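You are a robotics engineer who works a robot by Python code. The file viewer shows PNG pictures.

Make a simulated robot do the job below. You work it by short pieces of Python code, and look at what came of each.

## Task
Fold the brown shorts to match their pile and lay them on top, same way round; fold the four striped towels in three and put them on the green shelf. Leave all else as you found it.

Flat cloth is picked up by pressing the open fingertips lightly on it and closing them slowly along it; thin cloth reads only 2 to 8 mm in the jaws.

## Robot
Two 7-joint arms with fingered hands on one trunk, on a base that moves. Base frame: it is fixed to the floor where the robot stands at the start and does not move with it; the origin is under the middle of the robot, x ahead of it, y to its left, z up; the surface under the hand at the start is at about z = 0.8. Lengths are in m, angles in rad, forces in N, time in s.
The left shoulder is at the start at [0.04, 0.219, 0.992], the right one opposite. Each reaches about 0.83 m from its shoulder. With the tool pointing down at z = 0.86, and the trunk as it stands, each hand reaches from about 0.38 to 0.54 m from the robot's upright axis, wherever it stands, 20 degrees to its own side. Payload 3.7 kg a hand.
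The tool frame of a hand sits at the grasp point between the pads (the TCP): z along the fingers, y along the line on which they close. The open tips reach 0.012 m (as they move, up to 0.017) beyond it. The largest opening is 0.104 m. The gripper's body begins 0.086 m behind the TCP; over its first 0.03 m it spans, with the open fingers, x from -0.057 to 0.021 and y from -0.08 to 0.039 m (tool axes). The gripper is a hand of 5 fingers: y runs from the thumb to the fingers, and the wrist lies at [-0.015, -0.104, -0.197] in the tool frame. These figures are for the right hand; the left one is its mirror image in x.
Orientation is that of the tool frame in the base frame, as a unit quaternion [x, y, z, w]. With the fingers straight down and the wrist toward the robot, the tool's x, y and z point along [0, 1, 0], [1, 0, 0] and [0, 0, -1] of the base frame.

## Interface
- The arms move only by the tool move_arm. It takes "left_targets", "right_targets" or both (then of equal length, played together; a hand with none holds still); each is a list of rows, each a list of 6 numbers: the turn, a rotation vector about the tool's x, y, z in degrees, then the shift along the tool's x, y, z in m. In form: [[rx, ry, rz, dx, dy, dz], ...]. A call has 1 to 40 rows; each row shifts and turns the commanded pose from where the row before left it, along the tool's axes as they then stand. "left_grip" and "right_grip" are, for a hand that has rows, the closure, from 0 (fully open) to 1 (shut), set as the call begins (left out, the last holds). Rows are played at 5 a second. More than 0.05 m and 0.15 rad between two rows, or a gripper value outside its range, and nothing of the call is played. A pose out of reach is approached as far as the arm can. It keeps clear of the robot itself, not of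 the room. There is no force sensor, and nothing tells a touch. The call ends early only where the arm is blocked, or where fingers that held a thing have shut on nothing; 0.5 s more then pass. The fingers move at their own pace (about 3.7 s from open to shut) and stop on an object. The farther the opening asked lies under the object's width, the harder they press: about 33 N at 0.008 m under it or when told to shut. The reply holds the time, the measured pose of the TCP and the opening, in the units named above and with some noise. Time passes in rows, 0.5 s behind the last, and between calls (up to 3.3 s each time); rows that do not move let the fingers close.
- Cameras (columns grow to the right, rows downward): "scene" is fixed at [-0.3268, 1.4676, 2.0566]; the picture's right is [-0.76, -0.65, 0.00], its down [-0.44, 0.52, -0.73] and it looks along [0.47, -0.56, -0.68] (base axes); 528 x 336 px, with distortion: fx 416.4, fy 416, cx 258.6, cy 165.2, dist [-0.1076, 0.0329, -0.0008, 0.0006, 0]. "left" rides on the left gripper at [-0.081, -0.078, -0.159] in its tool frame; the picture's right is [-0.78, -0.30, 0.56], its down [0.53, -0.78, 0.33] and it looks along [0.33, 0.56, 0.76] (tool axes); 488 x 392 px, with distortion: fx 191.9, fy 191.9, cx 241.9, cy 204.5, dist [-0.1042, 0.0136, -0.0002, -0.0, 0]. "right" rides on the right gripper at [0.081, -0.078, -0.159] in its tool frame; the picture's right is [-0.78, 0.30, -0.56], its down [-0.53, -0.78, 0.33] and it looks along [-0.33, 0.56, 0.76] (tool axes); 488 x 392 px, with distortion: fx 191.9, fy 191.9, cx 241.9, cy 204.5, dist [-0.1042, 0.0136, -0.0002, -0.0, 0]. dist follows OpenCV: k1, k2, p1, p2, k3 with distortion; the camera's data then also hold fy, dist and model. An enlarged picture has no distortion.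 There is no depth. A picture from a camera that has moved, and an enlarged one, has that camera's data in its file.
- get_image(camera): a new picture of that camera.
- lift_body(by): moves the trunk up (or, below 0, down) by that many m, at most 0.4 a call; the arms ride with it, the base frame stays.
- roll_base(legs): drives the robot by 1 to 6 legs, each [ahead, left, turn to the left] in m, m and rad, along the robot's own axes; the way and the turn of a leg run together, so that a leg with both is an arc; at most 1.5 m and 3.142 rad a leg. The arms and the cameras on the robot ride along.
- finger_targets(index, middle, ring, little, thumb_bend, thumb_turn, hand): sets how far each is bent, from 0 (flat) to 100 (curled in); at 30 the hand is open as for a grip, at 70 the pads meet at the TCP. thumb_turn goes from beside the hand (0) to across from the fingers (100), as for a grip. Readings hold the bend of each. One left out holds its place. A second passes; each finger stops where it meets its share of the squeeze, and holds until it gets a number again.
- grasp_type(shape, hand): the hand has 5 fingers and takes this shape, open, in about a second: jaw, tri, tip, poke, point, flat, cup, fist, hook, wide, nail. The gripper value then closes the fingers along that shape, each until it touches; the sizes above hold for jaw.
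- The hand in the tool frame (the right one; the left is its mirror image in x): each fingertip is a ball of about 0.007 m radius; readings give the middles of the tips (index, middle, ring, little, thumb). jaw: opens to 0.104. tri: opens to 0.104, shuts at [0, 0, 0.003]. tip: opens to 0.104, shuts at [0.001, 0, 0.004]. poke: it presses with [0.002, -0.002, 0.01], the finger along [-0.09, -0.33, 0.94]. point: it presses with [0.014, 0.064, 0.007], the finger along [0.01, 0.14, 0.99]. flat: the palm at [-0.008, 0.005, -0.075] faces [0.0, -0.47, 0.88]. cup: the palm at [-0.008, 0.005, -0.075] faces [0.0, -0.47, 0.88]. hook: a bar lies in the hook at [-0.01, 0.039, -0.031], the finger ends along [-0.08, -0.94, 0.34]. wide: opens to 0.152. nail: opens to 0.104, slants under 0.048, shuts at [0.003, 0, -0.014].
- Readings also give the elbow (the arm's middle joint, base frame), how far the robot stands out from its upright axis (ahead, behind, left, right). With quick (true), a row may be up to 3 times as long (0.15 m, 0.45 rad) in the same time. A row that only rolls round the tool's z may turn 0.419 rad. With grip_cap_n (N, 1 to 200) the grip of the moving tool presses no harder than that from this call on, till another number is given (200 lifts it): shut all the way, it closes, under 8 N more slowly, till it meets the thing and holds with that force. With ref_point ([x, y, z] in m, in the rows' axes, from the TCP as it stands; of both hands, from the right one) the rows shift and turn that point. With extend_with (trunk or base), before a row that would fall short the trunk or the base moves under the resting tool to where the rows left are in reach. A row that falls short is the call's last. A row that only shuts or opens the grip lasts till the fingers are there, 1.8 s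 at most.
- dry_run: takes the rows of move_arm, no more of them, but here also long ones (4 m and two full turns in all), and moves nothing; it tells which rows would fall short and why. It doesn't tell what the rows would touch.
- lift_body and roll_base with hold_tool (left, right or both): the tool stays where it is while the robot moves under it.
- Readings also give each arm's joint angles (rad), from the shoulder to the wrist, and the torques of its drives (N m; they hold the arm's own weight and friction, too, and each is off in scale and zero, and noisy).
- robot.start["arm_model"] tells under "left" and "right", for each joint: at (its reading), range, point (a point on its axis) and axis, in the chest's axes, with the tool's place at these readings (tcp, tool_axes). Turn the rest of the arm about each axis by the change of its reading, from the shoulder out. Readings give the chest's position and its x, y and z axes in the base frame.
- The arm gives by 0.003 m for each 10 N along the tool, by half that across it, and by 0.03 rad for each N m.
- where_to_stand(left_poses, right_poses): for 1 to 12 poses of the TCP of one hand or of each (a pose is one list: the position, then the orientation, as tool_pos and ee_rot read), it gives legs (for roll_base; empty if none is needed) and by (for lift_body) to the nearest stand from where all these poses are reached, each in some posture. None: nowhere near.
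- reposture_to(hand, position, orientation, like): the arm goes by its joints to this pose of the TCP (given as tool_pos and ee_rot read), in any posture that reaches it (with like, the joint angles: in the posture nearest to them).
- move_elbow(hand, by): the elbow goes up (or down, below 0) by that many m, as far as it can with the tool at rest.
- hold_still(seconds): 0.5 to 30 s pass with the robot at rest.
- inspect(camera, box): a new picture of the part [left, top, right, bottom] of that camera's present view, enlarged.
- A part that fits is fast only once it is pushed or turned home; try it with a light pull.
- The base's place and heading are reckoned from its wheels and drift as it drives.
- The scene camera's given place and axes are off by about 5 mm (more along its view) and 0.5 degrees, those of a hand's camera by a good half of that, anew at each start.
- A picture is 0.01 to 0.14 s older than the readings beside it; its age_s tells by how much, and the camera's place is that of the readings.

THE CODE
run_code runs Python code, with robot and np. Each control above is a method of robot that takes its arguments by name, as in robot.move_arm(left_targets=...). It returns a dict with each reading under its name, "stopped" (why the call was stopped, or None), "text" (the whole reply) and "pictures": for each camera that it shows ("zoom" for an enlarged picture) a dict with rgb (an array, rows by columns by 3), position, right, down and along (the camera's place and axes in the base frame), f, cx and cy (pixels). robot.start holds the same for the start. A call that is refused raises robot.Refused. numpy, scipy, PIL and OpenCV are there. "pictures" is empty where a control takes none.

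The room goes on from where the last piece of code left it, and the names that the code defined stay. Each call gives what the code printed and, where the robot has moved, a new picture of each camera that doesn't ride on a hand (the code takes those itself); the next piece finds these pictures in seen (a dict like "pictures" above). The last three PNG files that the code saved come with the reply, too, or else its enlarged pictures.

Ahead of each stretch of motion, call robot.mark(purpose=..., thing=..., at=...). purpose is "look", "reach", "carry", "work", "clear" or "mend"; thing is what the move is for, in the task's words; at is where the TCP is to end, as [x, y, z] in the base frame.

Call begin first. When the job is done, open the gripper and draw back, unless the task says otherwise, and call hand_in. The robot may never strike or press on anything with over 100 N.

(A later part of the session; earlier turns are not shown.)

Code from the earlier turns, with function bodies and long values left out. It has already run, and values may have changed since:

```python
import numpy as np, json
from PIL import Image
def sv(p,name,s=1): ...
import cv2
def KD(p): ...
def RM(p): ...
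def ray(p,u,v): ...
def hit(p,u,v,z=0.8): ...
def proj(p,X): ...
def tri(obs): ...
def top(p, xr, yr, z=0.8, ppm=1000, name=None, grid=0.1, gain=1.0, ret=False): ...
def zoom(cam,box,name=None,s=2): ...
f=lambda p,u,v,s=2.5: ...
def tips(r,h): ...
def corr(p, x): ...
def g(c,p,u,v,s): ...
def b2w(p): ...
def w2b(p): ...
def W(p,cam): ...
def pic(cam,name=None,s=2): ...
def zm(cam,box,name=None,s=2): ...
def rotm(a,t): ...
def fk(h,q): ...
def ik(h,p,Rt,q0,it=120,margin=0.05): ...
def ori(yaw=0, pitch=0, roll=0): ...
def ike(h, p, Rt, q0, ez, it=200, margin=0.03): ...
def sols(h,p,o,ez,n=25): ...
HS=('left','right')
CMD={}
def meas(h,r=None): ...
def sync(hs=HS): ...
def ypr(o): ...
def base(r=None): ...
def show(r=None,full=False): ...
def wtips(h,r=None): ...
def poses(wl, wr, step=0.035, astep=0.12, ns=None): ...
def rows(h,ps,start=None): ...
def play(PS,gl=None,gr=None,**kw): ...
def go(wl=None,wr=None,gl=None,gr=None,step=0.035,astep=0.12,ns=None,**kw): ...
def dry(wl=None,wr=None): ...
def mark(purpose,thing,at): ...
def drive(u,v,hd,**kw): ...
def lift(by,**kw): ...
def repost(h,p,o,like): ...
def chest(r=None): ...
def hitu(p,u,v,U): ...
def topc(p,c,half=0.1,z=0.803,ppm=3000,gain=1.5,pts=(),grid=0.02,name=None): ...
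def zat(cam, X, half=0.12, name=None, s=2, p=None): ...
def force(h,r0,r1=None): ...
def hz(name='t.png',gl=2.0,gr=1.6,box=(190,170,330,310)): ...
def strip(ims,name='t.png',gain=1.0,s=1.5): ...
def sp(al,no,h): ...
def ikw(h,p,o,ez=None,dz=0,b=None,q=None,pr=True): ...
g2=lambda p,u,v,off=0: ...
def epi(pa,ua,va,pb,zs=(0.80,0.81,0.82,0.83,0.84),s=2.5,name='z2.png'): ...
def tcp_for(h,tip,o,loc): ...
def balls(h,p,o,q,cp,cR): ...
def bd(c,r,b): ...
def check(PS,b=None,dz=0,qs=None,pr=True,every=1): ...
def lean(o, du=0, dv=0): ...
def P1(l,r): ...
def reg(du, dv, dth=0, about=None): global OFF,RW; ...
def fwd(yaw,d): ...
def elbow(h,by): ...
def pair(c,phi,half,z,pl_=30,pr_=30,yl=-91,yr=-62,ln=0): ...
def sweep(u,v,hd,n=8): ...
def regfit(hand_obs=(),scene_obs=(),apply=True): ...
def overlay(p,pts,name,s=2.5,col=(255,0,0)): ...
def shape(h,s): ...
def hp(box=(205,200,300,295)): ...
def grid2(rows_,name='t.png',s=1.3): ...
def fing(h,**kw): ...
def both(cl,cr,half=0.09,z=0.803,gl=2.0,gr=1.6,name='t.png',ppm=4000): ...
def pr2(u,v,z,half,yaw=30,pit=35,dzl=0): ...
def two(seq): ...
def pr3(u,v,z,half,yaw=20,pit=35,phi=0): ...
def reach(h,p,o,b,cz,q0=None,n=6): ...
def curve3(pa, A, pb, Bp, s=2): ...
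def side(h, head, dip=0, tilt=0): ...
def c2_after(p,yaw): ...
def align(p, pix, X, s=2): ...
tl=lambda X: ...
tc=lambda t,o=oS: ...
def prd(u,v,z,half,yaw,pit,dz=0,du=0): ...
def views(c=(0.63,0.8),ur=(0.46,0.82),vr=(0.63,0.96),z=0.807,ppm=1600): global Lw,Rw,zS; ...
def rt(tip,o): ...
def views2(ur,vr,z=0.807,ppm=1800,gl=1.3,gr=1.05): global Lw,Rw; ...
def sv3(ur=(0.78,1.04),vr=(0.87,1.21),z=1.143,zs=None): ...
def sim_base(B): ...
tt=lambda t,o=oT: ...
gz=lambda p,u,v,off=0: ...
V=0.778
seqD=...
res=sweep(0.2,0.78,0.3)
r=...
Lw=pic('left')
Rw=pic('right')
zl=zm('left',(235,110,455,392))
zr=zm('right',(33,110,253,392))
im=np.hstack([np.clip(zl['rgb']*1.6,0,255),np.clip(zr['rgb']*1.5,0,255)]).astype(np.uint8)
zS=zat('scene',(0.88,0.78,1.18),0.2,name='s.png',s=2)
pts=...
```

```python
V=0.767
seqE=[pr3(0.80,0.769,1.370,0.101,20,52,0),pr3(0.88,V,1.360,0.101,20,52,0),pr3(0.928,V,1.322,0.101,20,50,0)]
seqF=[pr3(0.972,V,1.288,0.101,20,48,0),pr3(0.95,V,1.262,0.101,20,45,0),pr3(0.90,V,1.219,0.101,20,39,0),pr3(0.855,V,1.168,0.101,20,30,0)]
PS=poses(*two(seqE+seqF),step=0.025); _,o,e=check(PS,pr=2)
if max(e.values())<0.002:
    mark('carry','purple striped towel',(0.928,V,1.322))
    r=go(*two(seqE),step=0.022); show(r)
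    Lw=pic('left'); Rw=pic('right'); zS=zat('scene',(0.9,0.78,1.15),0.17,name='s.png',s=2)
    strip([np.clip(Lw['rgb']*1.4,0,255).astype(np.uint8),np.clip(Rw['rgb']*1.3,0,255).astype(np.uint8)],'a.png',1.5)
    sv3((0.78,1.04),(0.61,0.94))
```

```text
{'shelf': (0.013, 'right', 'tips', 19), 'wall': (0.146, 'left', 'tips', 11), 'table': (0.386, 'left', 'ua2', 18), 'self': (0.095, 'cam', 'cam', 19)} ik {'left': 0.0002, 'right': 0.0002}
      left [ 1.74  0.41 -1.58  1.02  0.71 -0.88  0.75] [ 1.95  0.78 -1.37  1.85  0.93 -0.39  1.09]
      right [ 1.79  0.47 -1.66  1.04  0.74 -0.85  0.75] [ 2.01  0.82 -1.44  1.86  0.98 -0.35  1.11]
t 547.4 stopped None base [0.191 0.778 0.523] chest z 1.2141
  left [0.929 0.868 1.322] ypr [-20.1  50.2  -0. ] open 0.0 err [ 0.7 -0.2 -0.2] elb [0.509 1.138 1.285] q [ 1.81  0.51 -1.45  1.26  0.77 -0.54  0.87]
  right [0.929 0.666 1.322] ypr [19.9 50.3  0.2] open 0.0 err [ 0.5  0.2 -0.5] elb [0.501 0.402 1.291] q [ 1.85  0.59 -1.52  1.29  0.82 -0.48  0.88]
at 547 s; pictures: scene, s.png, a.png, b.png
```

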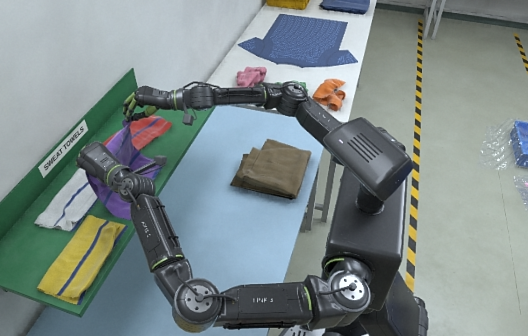

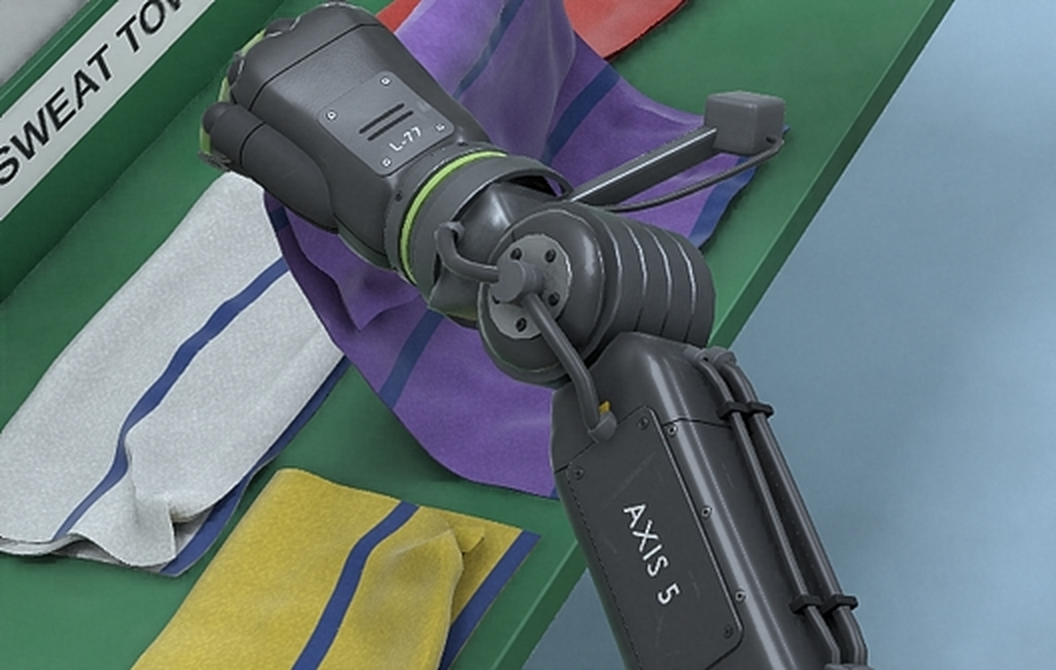

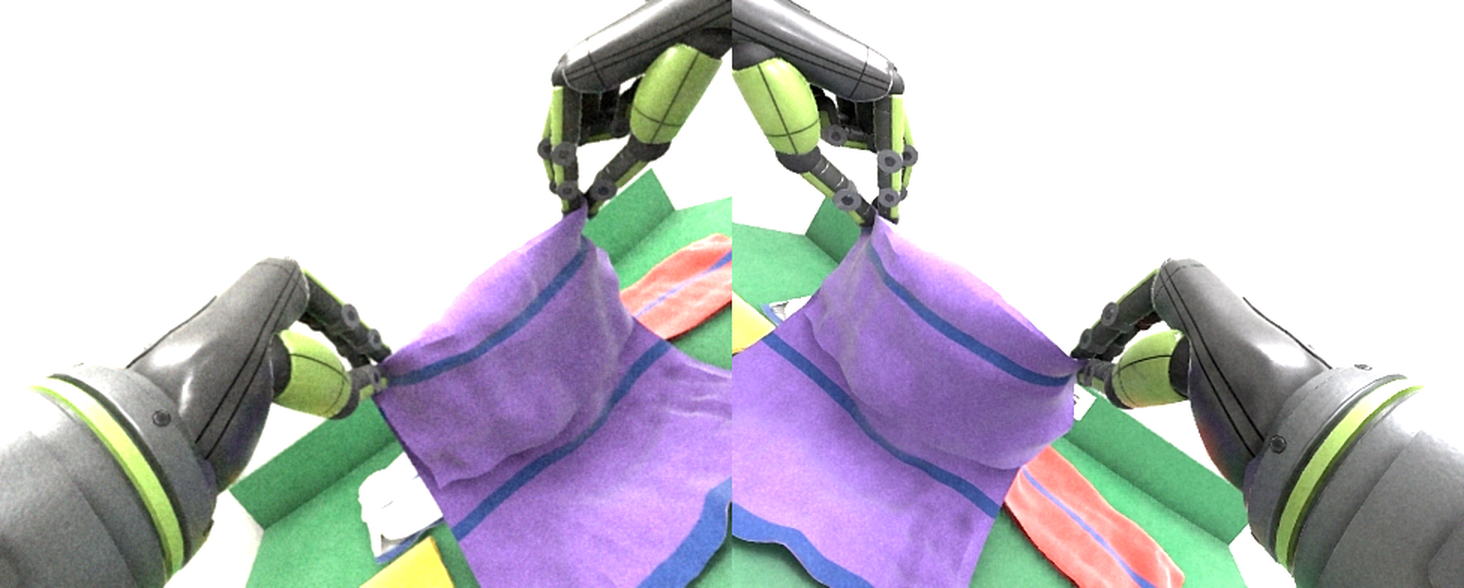

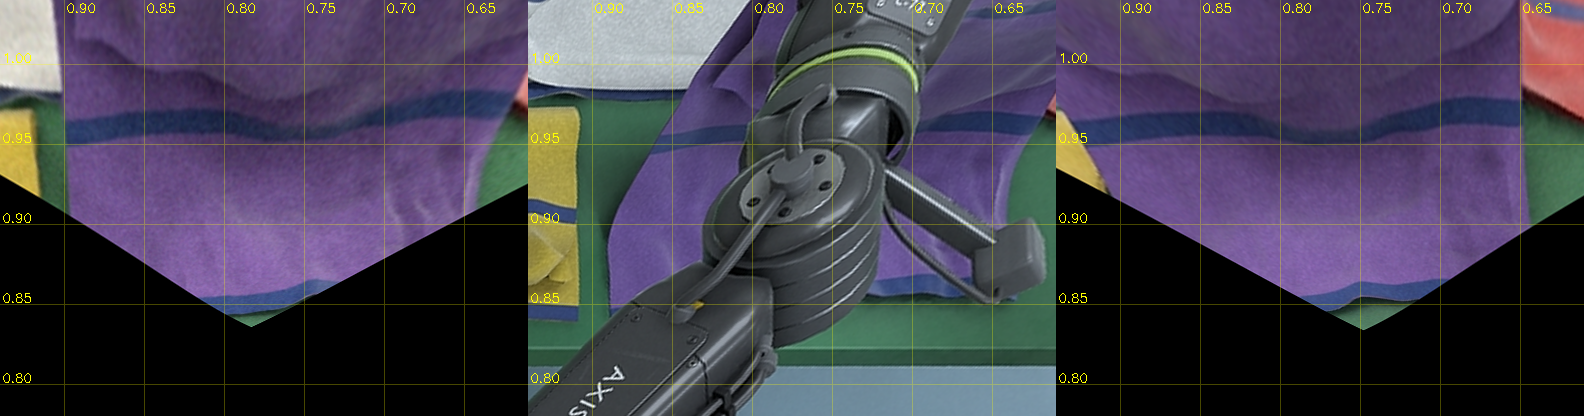

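```python
seqF=[pr3(0.950,V,1.297,0.101,20,49,0),pr3(0.962,V,1.277,0.101,20,47,0),pr3(0.945,V,1.258,0.101,20,44,0),pr3(0.902,V,1.219,0.101,20,39,-1.0),pr3(0.875,V,1.186,0.101,20,33,-1.5)]
seqF[-2]=pr3(0.903,V,1.219,0.101,20,39,1.0); seqF[-1]=pr3(0.875,V,1.186,0.101,20,33,2.5)
print(seqF[-1][0][0],seqF[-1][1][0])
PS=poses(*two(seqF),step=0.02); _,o,e=check(PS,pr=2)
if max(e.values())<0.002:
    mark('work','purple striped towel',(0.875,V,1.186))
    r=go(*two(seqF),step=0.02); show(r)
    Lw=pic('left'); Rw=pic('right'); zS=zat('scene',(0.9,0.78,1.15),0.17,name='s.png',s=2)
    strip([np.clip(Lw['rgb']*1.4,0,255).astype(np.uint8),np.clip(Rw['rgb']*1.3,0,255).astype(np.uint8)],'a.png',1.5)
    sv3((0.78,1.04),(0.61,0.94))
```

```text
[0.871 0.868 1.186] [0.879 0.666 1.186]
   {'shelf': (0.031, 'left', 'tips', 11), 'wall': (0.156, 'left', 'tips', 3), 'table': (0.384, 'left', 'ua2', 11), 'self': (0.099, 'cam', 'cam', 11)} ik {'left': 0.0003, 'right': 0.0003}
      left [ 1.72  0.44 -1.53  1.09  0.76 -0.79  0.78] [ 1.79  0.62 -1.46  1.56  0.86 -0.44  0.99]
      right [ 1.78  0.5  -1.64  1.12  0.83 -0.61  0.79] [ 1.83  0.68 -1.53  1.51  0.96 -0.4   0.89]
t 550.3 stopped None base [0.191 0.778 0.523] chest z 1.215
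  left [0.87  0.868 1.186] ypr [-17.7  33.    0.2] open 0.0 err [-0.5 -0.1  0. ] elb [0.5   1.165 1.26 ] q [ 1.73  0.61 -1.55  1.56  0.78 -0.79  1.  ]
  right [0.88  0.666 1.186] ypr [22.1 33.2  0.2] open 0.0 err [ 1.   0.  -0.3] elb [0.489 0.376 1.274] q [ 1.81  0.68 -1.67  1.51  0.95 -0.59  0.86]
at 550 s; pictures: scene, s.png, a.png, b.png
```

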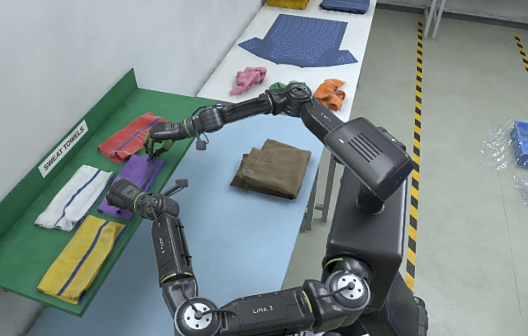

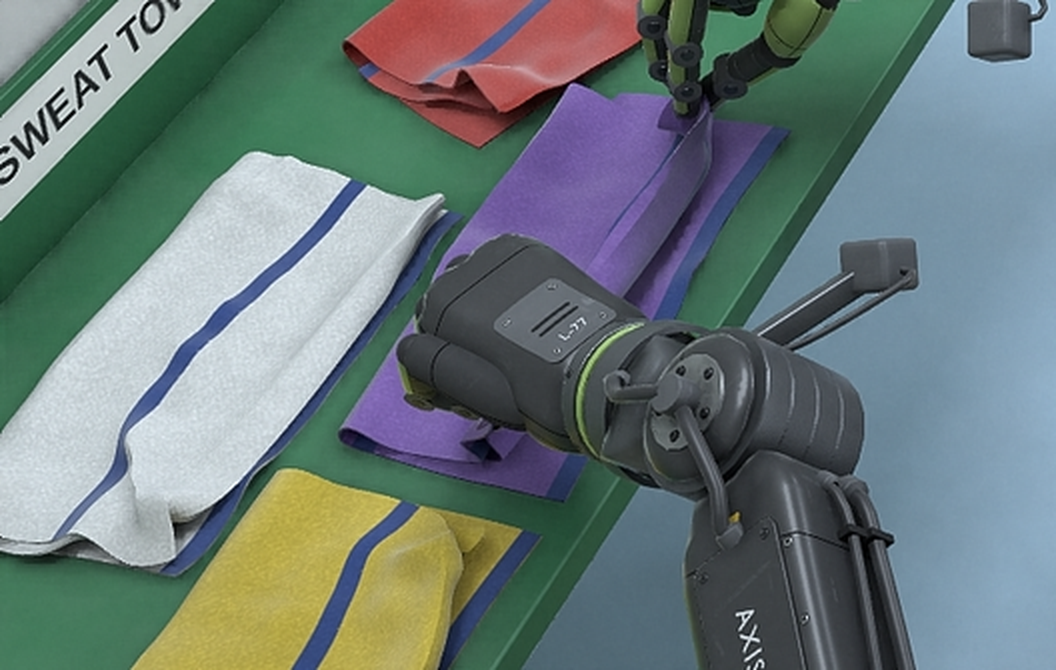

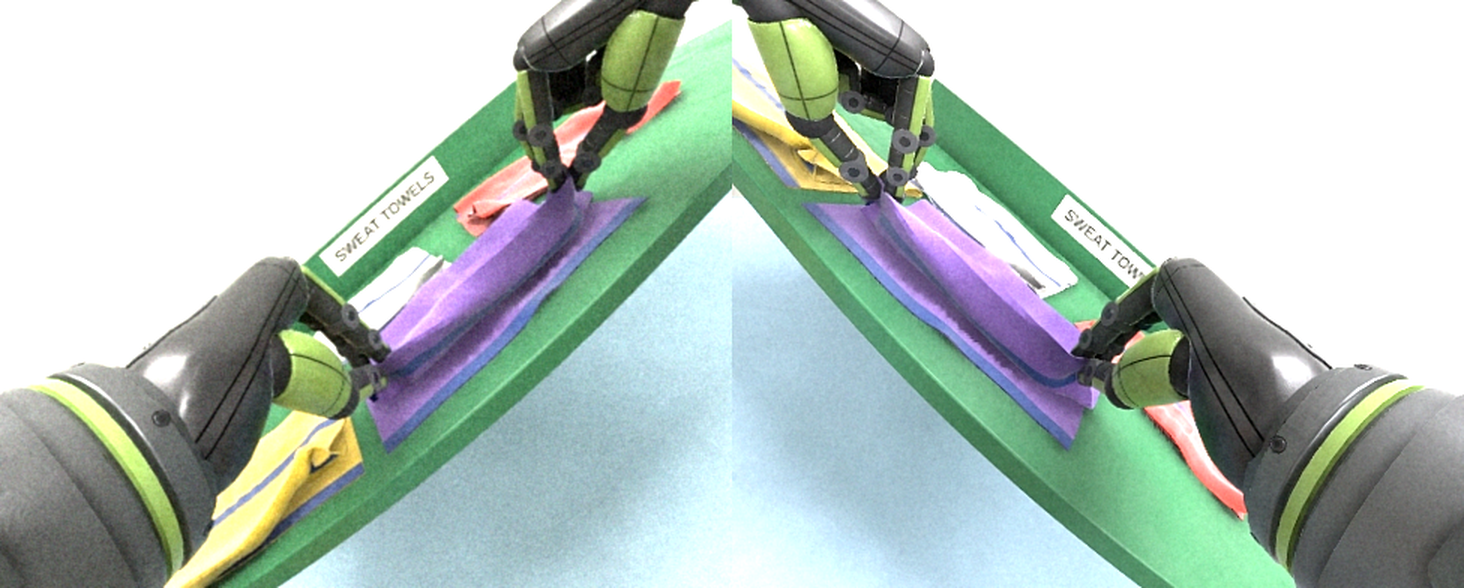

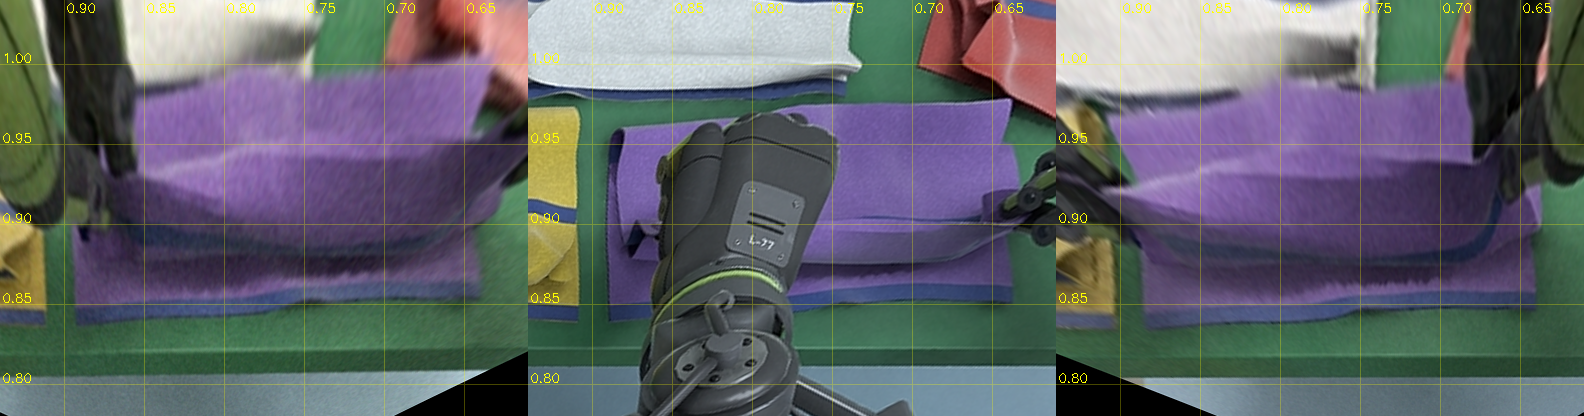

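```python
seqG=[pr3(0.857,V,1.169,0.101,20,28,3.5)]
seqH=[pr3(0.838,V,1.173,0.101,20,18,3.5),pr3(0.836,V,1.203,0.101,20,12,3.5)]
PS=poses(*two(seqG+seqH),step=0.015); _,o,e=check(PS,pr=2)
if max(e.values())<0.002:
    r=go(*two(seqG),step=0.015)
    mark('clear','purple striped towel',(0.836,V,1.203))
    r=go(*two(seqH),gl=0.68,gr=0.68,ns=[6,2]); show(r)
    Lw=pic('left'); Rw=pic('right'); zS=zat('scene',(0.9,0.78,1.15),0.17,name='s.png',s=2)
    strip([np.clip(Lw['rgb']*1.4,0,255).astype(np.uint8),np.clip(Rw['rgb']*1.3,0,255).astype(np.uint8)],'a.png',1.5)
    hz('b.png',gl=1.6,gr=1.5)
```

```text
{'shelf': (0.014, 'right', 'tips', 1), 'wall': (0.23, 'right', 'fing', 0), 'table': (0.387, 'left', 'ua2', 0), 'self': (0.068, 'cam', 'cam', 6)} ik {'left': 0.0003, 'right': 0.0001}
      left [ 1.74  0.51 -1.57  1.4   0.81 -1.1   0.7 ] [ 1.89  0.62 -1.55  1.61  1.3  -0.82  1.  ]
      right [ 1.82  0.56 -1.72  1.33  1.02 -0.95  0.45] [ 1.97  0.69 -1.69  1.53  1.53 -0.61  0.82]
t 554.1 stopped None base [0.191 0.778 0.523] chest z 1.2158
  left [0.83  0.868 1.203] ypr [-16.8  11.9   0.1] open 0.0347 err [ 0.4 -0.2 -0.3] elb [0.504 1.137 1.307] q [ 1.89  0.51 -1.54  1.4   1.3  -1.1   0.69]
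  right [0.842 0.666 1.203] ypr [23.5 12.   0. ] open 0.0339 err [-0.1  0.2 -0.3] elb [0.494 0.407 1.32 ] q [ 1.96  0.57 -1.68  1.34  1.52 -0.95  0.46]
at 554 s; pictures: scene, s.png, a.png, b.png
```

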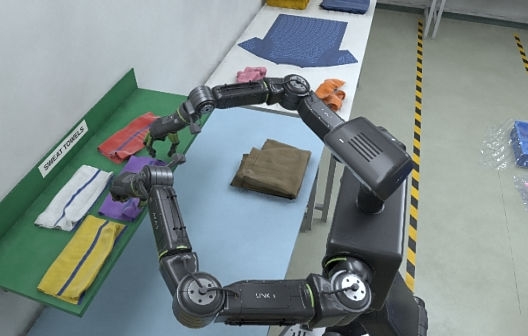

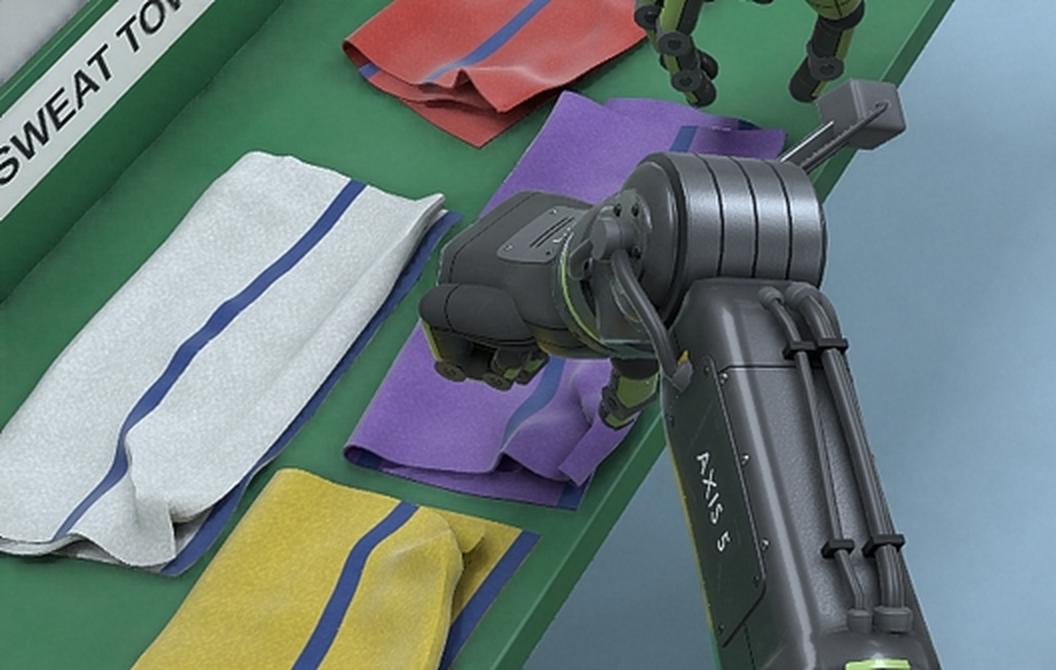

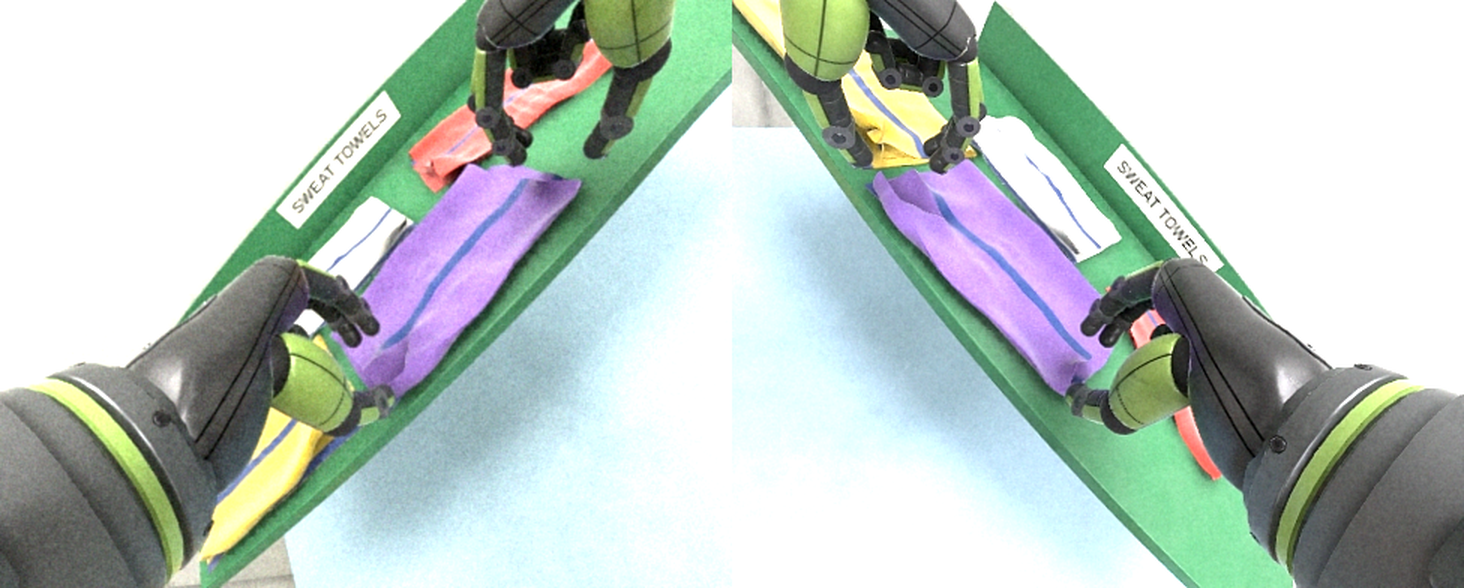

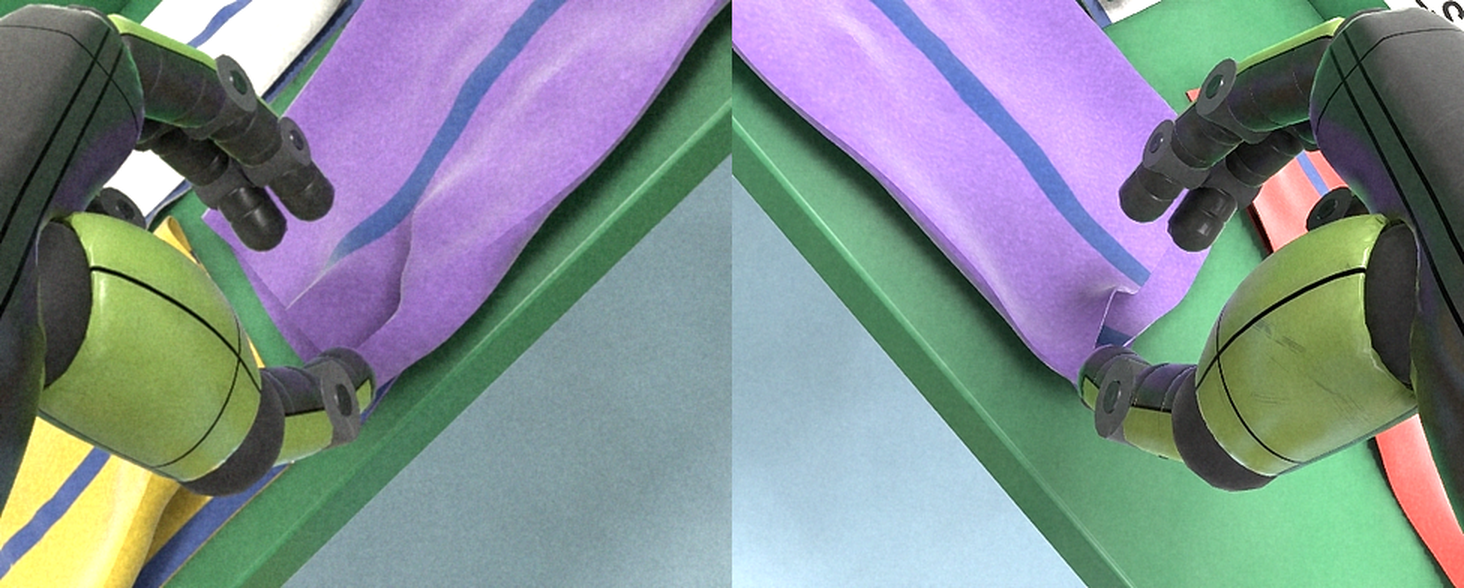

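```python
zl=zat('left',(0.89,0.77,1.15),0.15); zr=zat('right',(0.89,0.77,1.15),0.15)
a=top(zl,(0.79,1.01),(0.61,0.93),z=1.148,ppm=2200,grid=0.05,gain=1.5); b=top(zr,(0.79,1.01),(0.61,0.93),z=1.148,ppm=2200,grid=0.05,gain=1.4)
Image.fromarray(np.hstack([a,b])).save('t.png')
z1=zat('right',(0.84,0.87,1.17),0.06); z2=zat('left',(0.85,0.66,1.17),0.06)
strip([np.clip(z1['rgb']*1.4,0,255).astype(np.uint8),np.clip(z2['rgb']*1.5,0,255).astype(np.uint8)],'a.png',1.5)
```

```text
at 554 s; pictures: t.png, a.png
```

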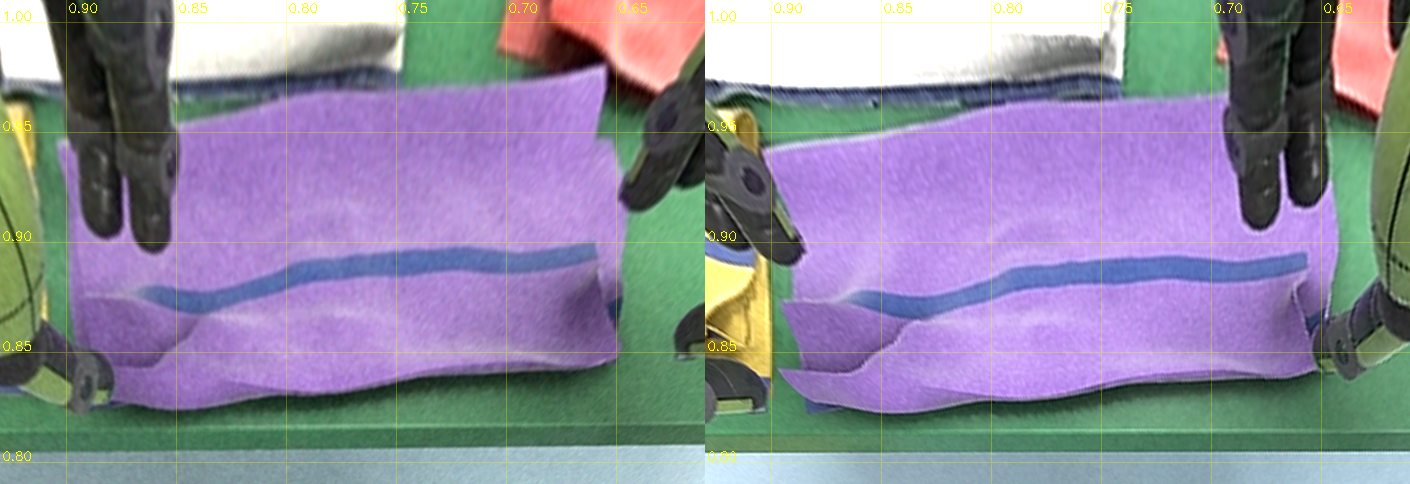

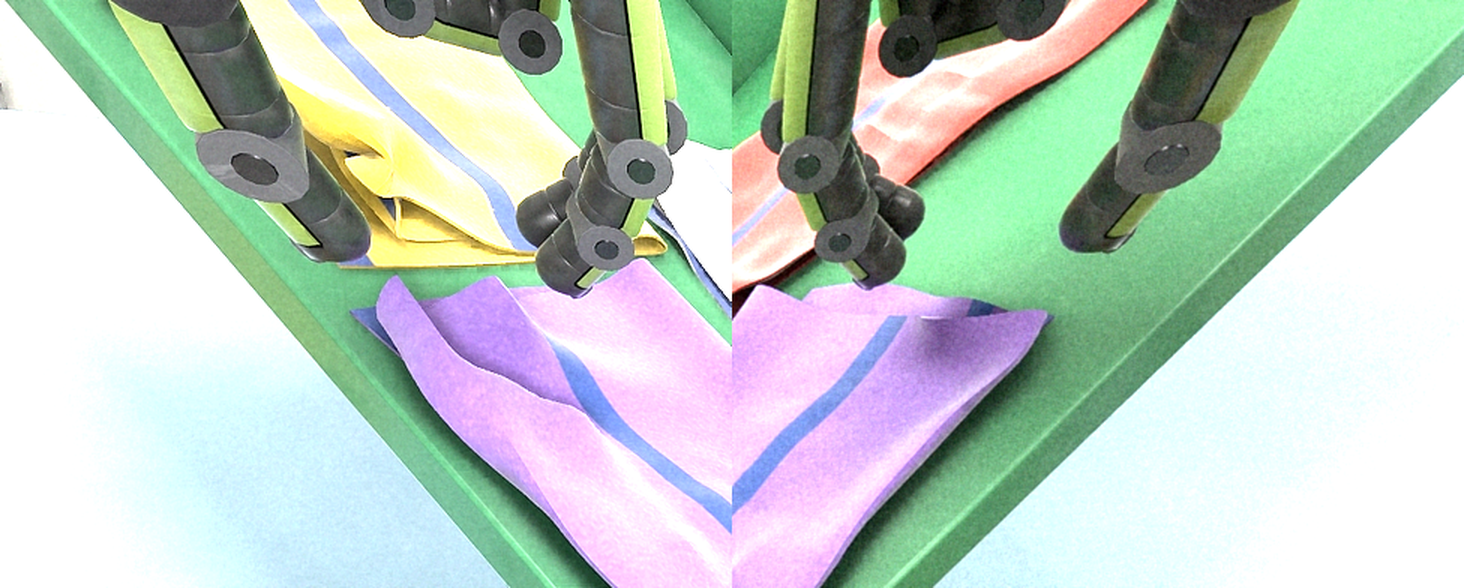

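```python
seqI=[pr3(0.80,V,1.245,0.112,19,16,2),pr3(0.66,0.778,1.25,0.16,15,28,0)]
PS=poses(*two(seqI),step=0.03); _,o,e=check(PS,pr=2)
if max(e.values())<0.002:
    mark('clear','purple striped towel',(0.66,0.778,1.25))
    r=go(*two(seqI),gl=0.0,gr=0.0,step=0.022); show(r)
    zS=zat('scene',(0.98,0.80,1.14),0.33,name='s.png',s=2)
    z1=zat('scene',(0.98,0.98,1.14),0.2); z2=zat('scene',(0.98,0.62,1.14),0.2)
    a=top(z1,(0.79,1.17),(0.80,1.20),z=1.146,ppm=2000,grid=0.05,gain=1.2); b=top(z2,(0.79,1.17),(0.40,0.80),z=1.146,ppm=2000,grid=0.05,gain=1.2)
    n=min(len(a),len(b)); Image.fromarray(np.hstack([a[:n],b[:n]])).save('t.png')
    zP=zat('scene',(0.61,0.25,0.84),0.2,name='a.png',s=2)
```

```text
{'shelf': (0.068, 'right', 'tips', 0), 'wall': (0.264, 'right', 'fing', 0), 'table': (0.408, 'left', 'ua2', 0), 'self': (0.08, 'cam', 'cam', 0)} ik {'left': 0.0, 'right': 0.0}
      left [ 1.92  0.57 -1.53  1.49  1.12 -1.2   0.73] [ 2.03  1.07 -1.45  2.27  1.29 -1.12  1.09]
      right [ 2.01  0.62 -1.69  1.44  1.14 -1.13  0.54] [ 2.23  1.07 -1.66  2.28  1.48 -0.97  1.14]
t 557.3 stopped None base [0.191 0.778 0.523] chest z 1.2158
  left [0.659 0.938 1.251] ypr [-15.2  27.9   0.1] open 0.0977 err [-1.1  0.1  1.3] elb [0.385 1.265 1.297] q [ 2.04  1.05 -1.45  2.26  1.13 -1.2   1.08]
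  right [0.659 0.618 1.25 ] ypr [15.2 28.1  0. ] open 0.1016 err [-1.3  0.2 -0.1] elb [0.371 0.29  1.315] q [ 2.22  1.08 -1.65  2.28  1.14 -1.12  1.12]
at 558 s; pictures: scene, s.png, t.png, a.png
```

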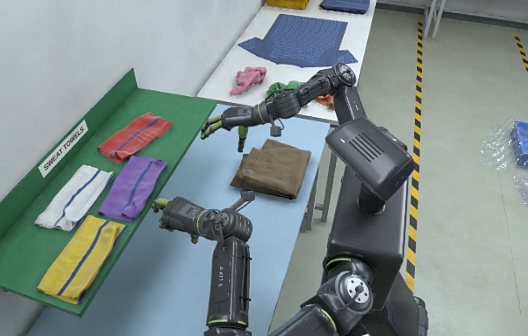

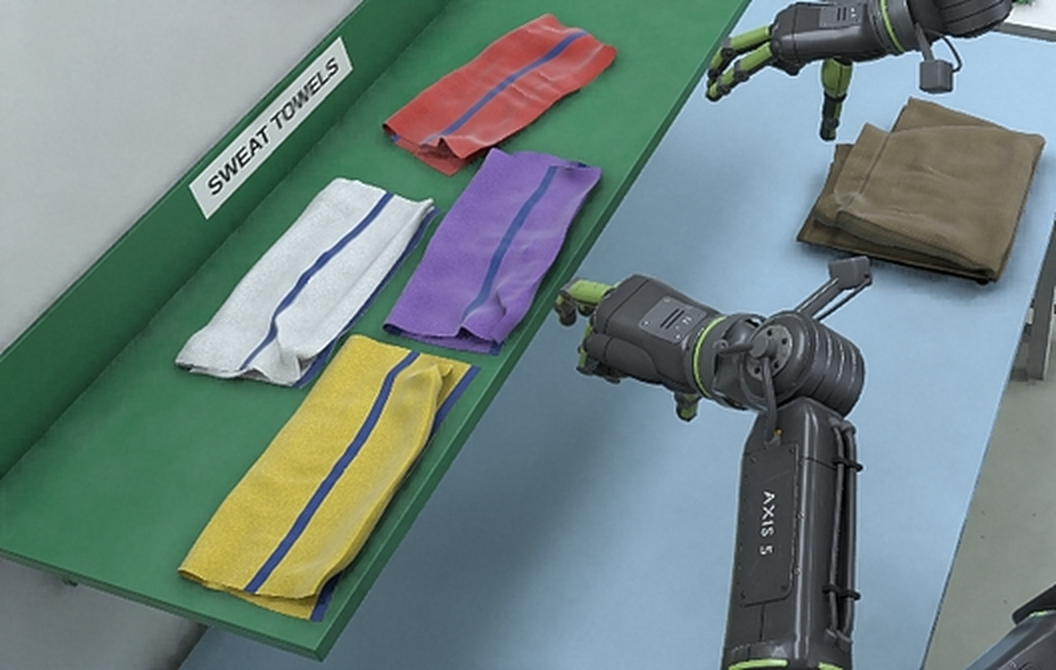

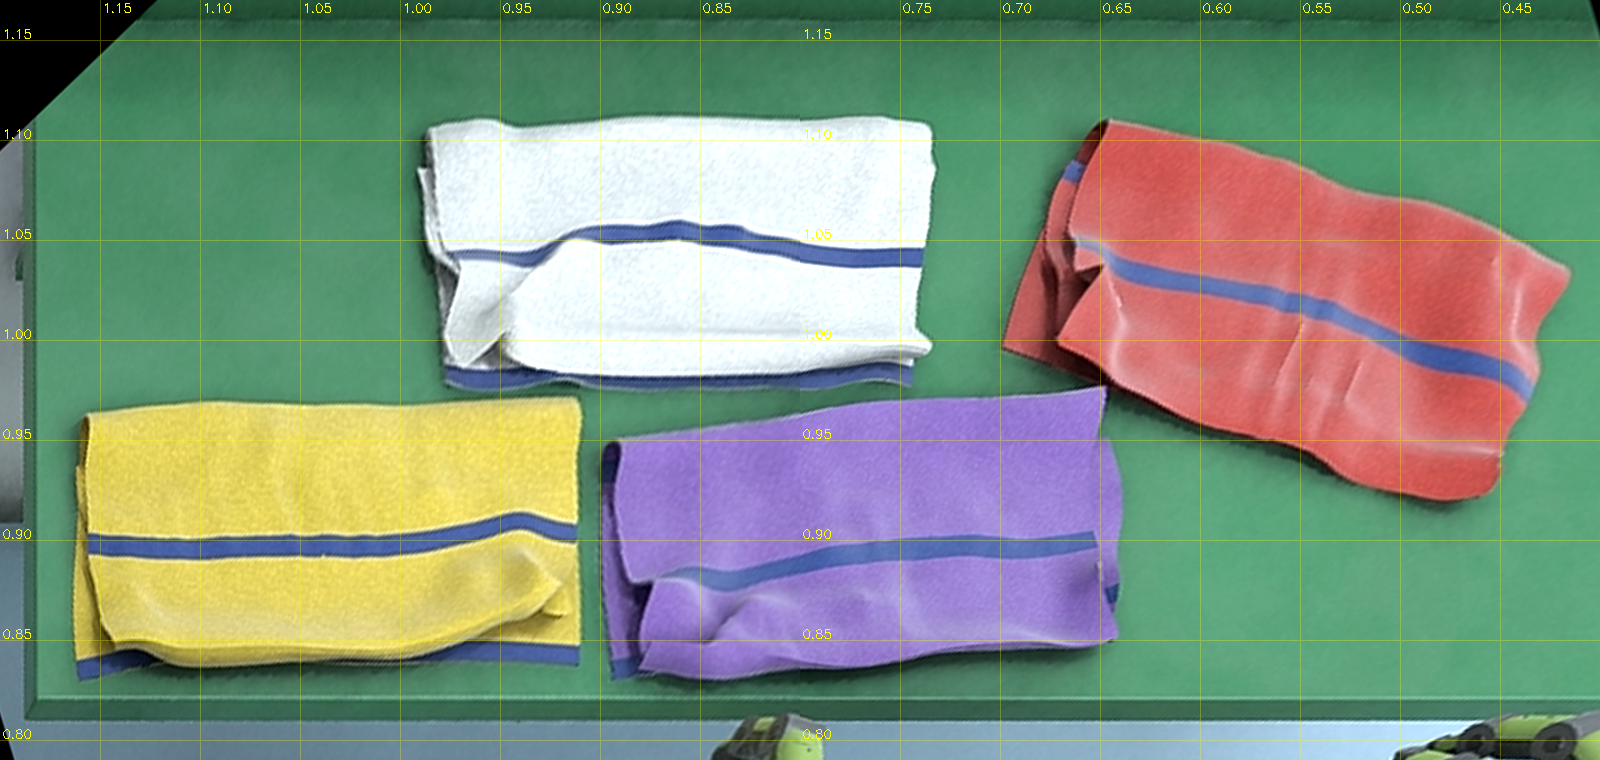

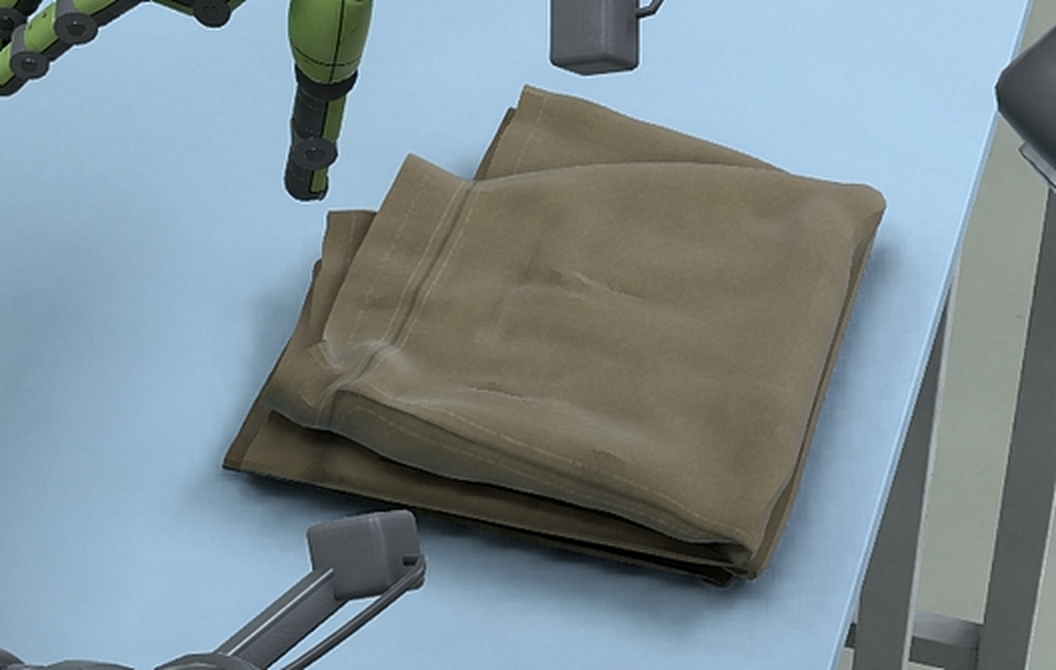

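```python
S0=robot.start['pictures']['scene']['rgb']; S1=robot.get_image(camera='scene')['pictures']['scene']['rgb']
im=np.hstack([S0,S1]); Image.fromarray(im).resize((im.shape[1]*2,im.shape[0]*2),Image.LANCZOS).save('s.png')
d=np.abs(cv2.GaussianBlur(S0,(3,3),0).astype(int)-cv2.GaussianBlur(S1,(3,3),0).astype(int)).max(2)
Image.fromarray(np.clip(d*4,0,255).astype(np.uint8)).resize((1056,672)).save('t.png')
for h in HS: print(h,np.round(wtips(h),3).tolist())
```

```text
left [[0.705, 0.916, 1.273], [0.713, 0.932, 1.275], [0.634, 0.971, 1.298], [0.633, 0.983, 1.303], [0.609, 0.951, 1.222]]
right [[0.708, 0.64, 1.276], [0.713, 0.624, 1.274], [0.634, 0.586, 1.295], [0.634, 0.573, 1.301], [0.609, 0.604, 1.22]]
at 560 s; pictures: t.png
```

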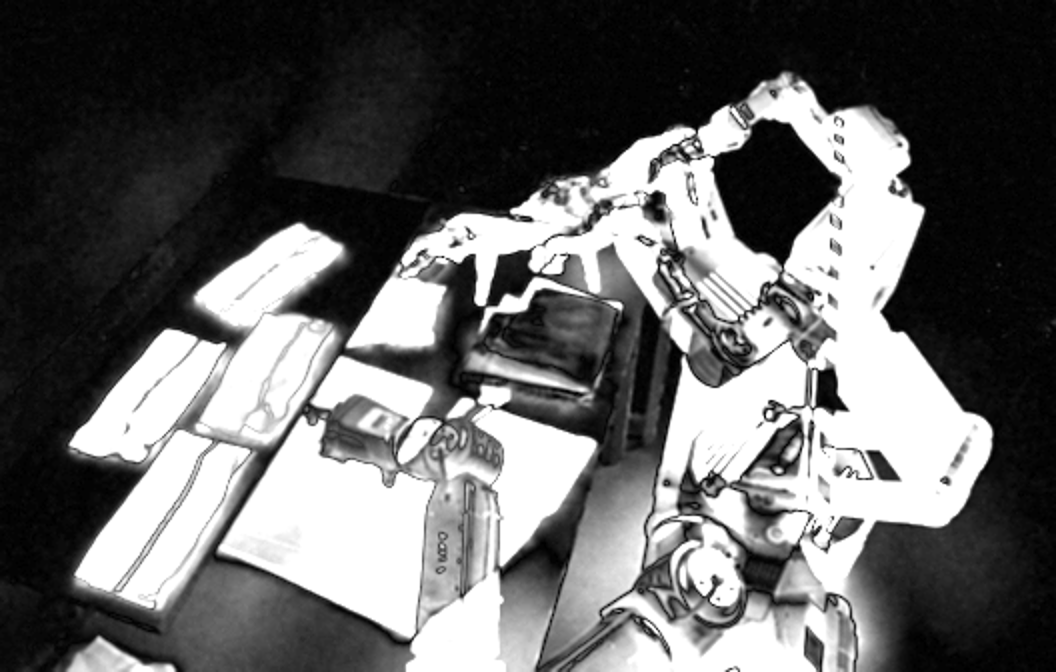

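```python
P0=W(robot.start['pictures']['scene'],'scene')
a=top(P0,(0.42,0.82),(0.04,0.46),z=0.825,ppm=1700,grid=0.05,gain=1.4)
zP=zat('scene',(0.61,0.25,0.84),0.24)
b=top(zP,(0.42,0.82),(0.04,0.46),z=0.842,ppm=1700,grid=0.05,gain=1.4)
Image.fromarray(np.hstack([a,b])).save('t.png')
```

```text
at 562 s; pictures: t.png
```

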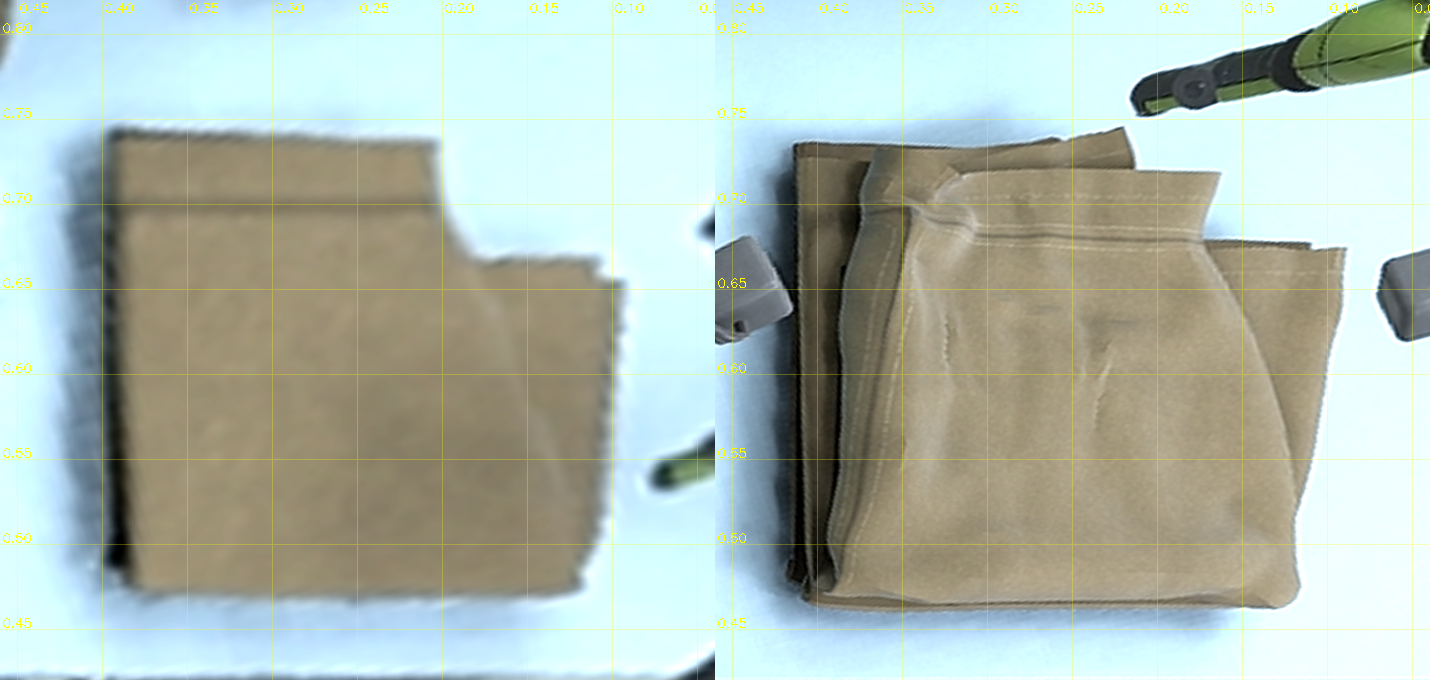

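Request:
hand_in()

```text
Handed in.
```

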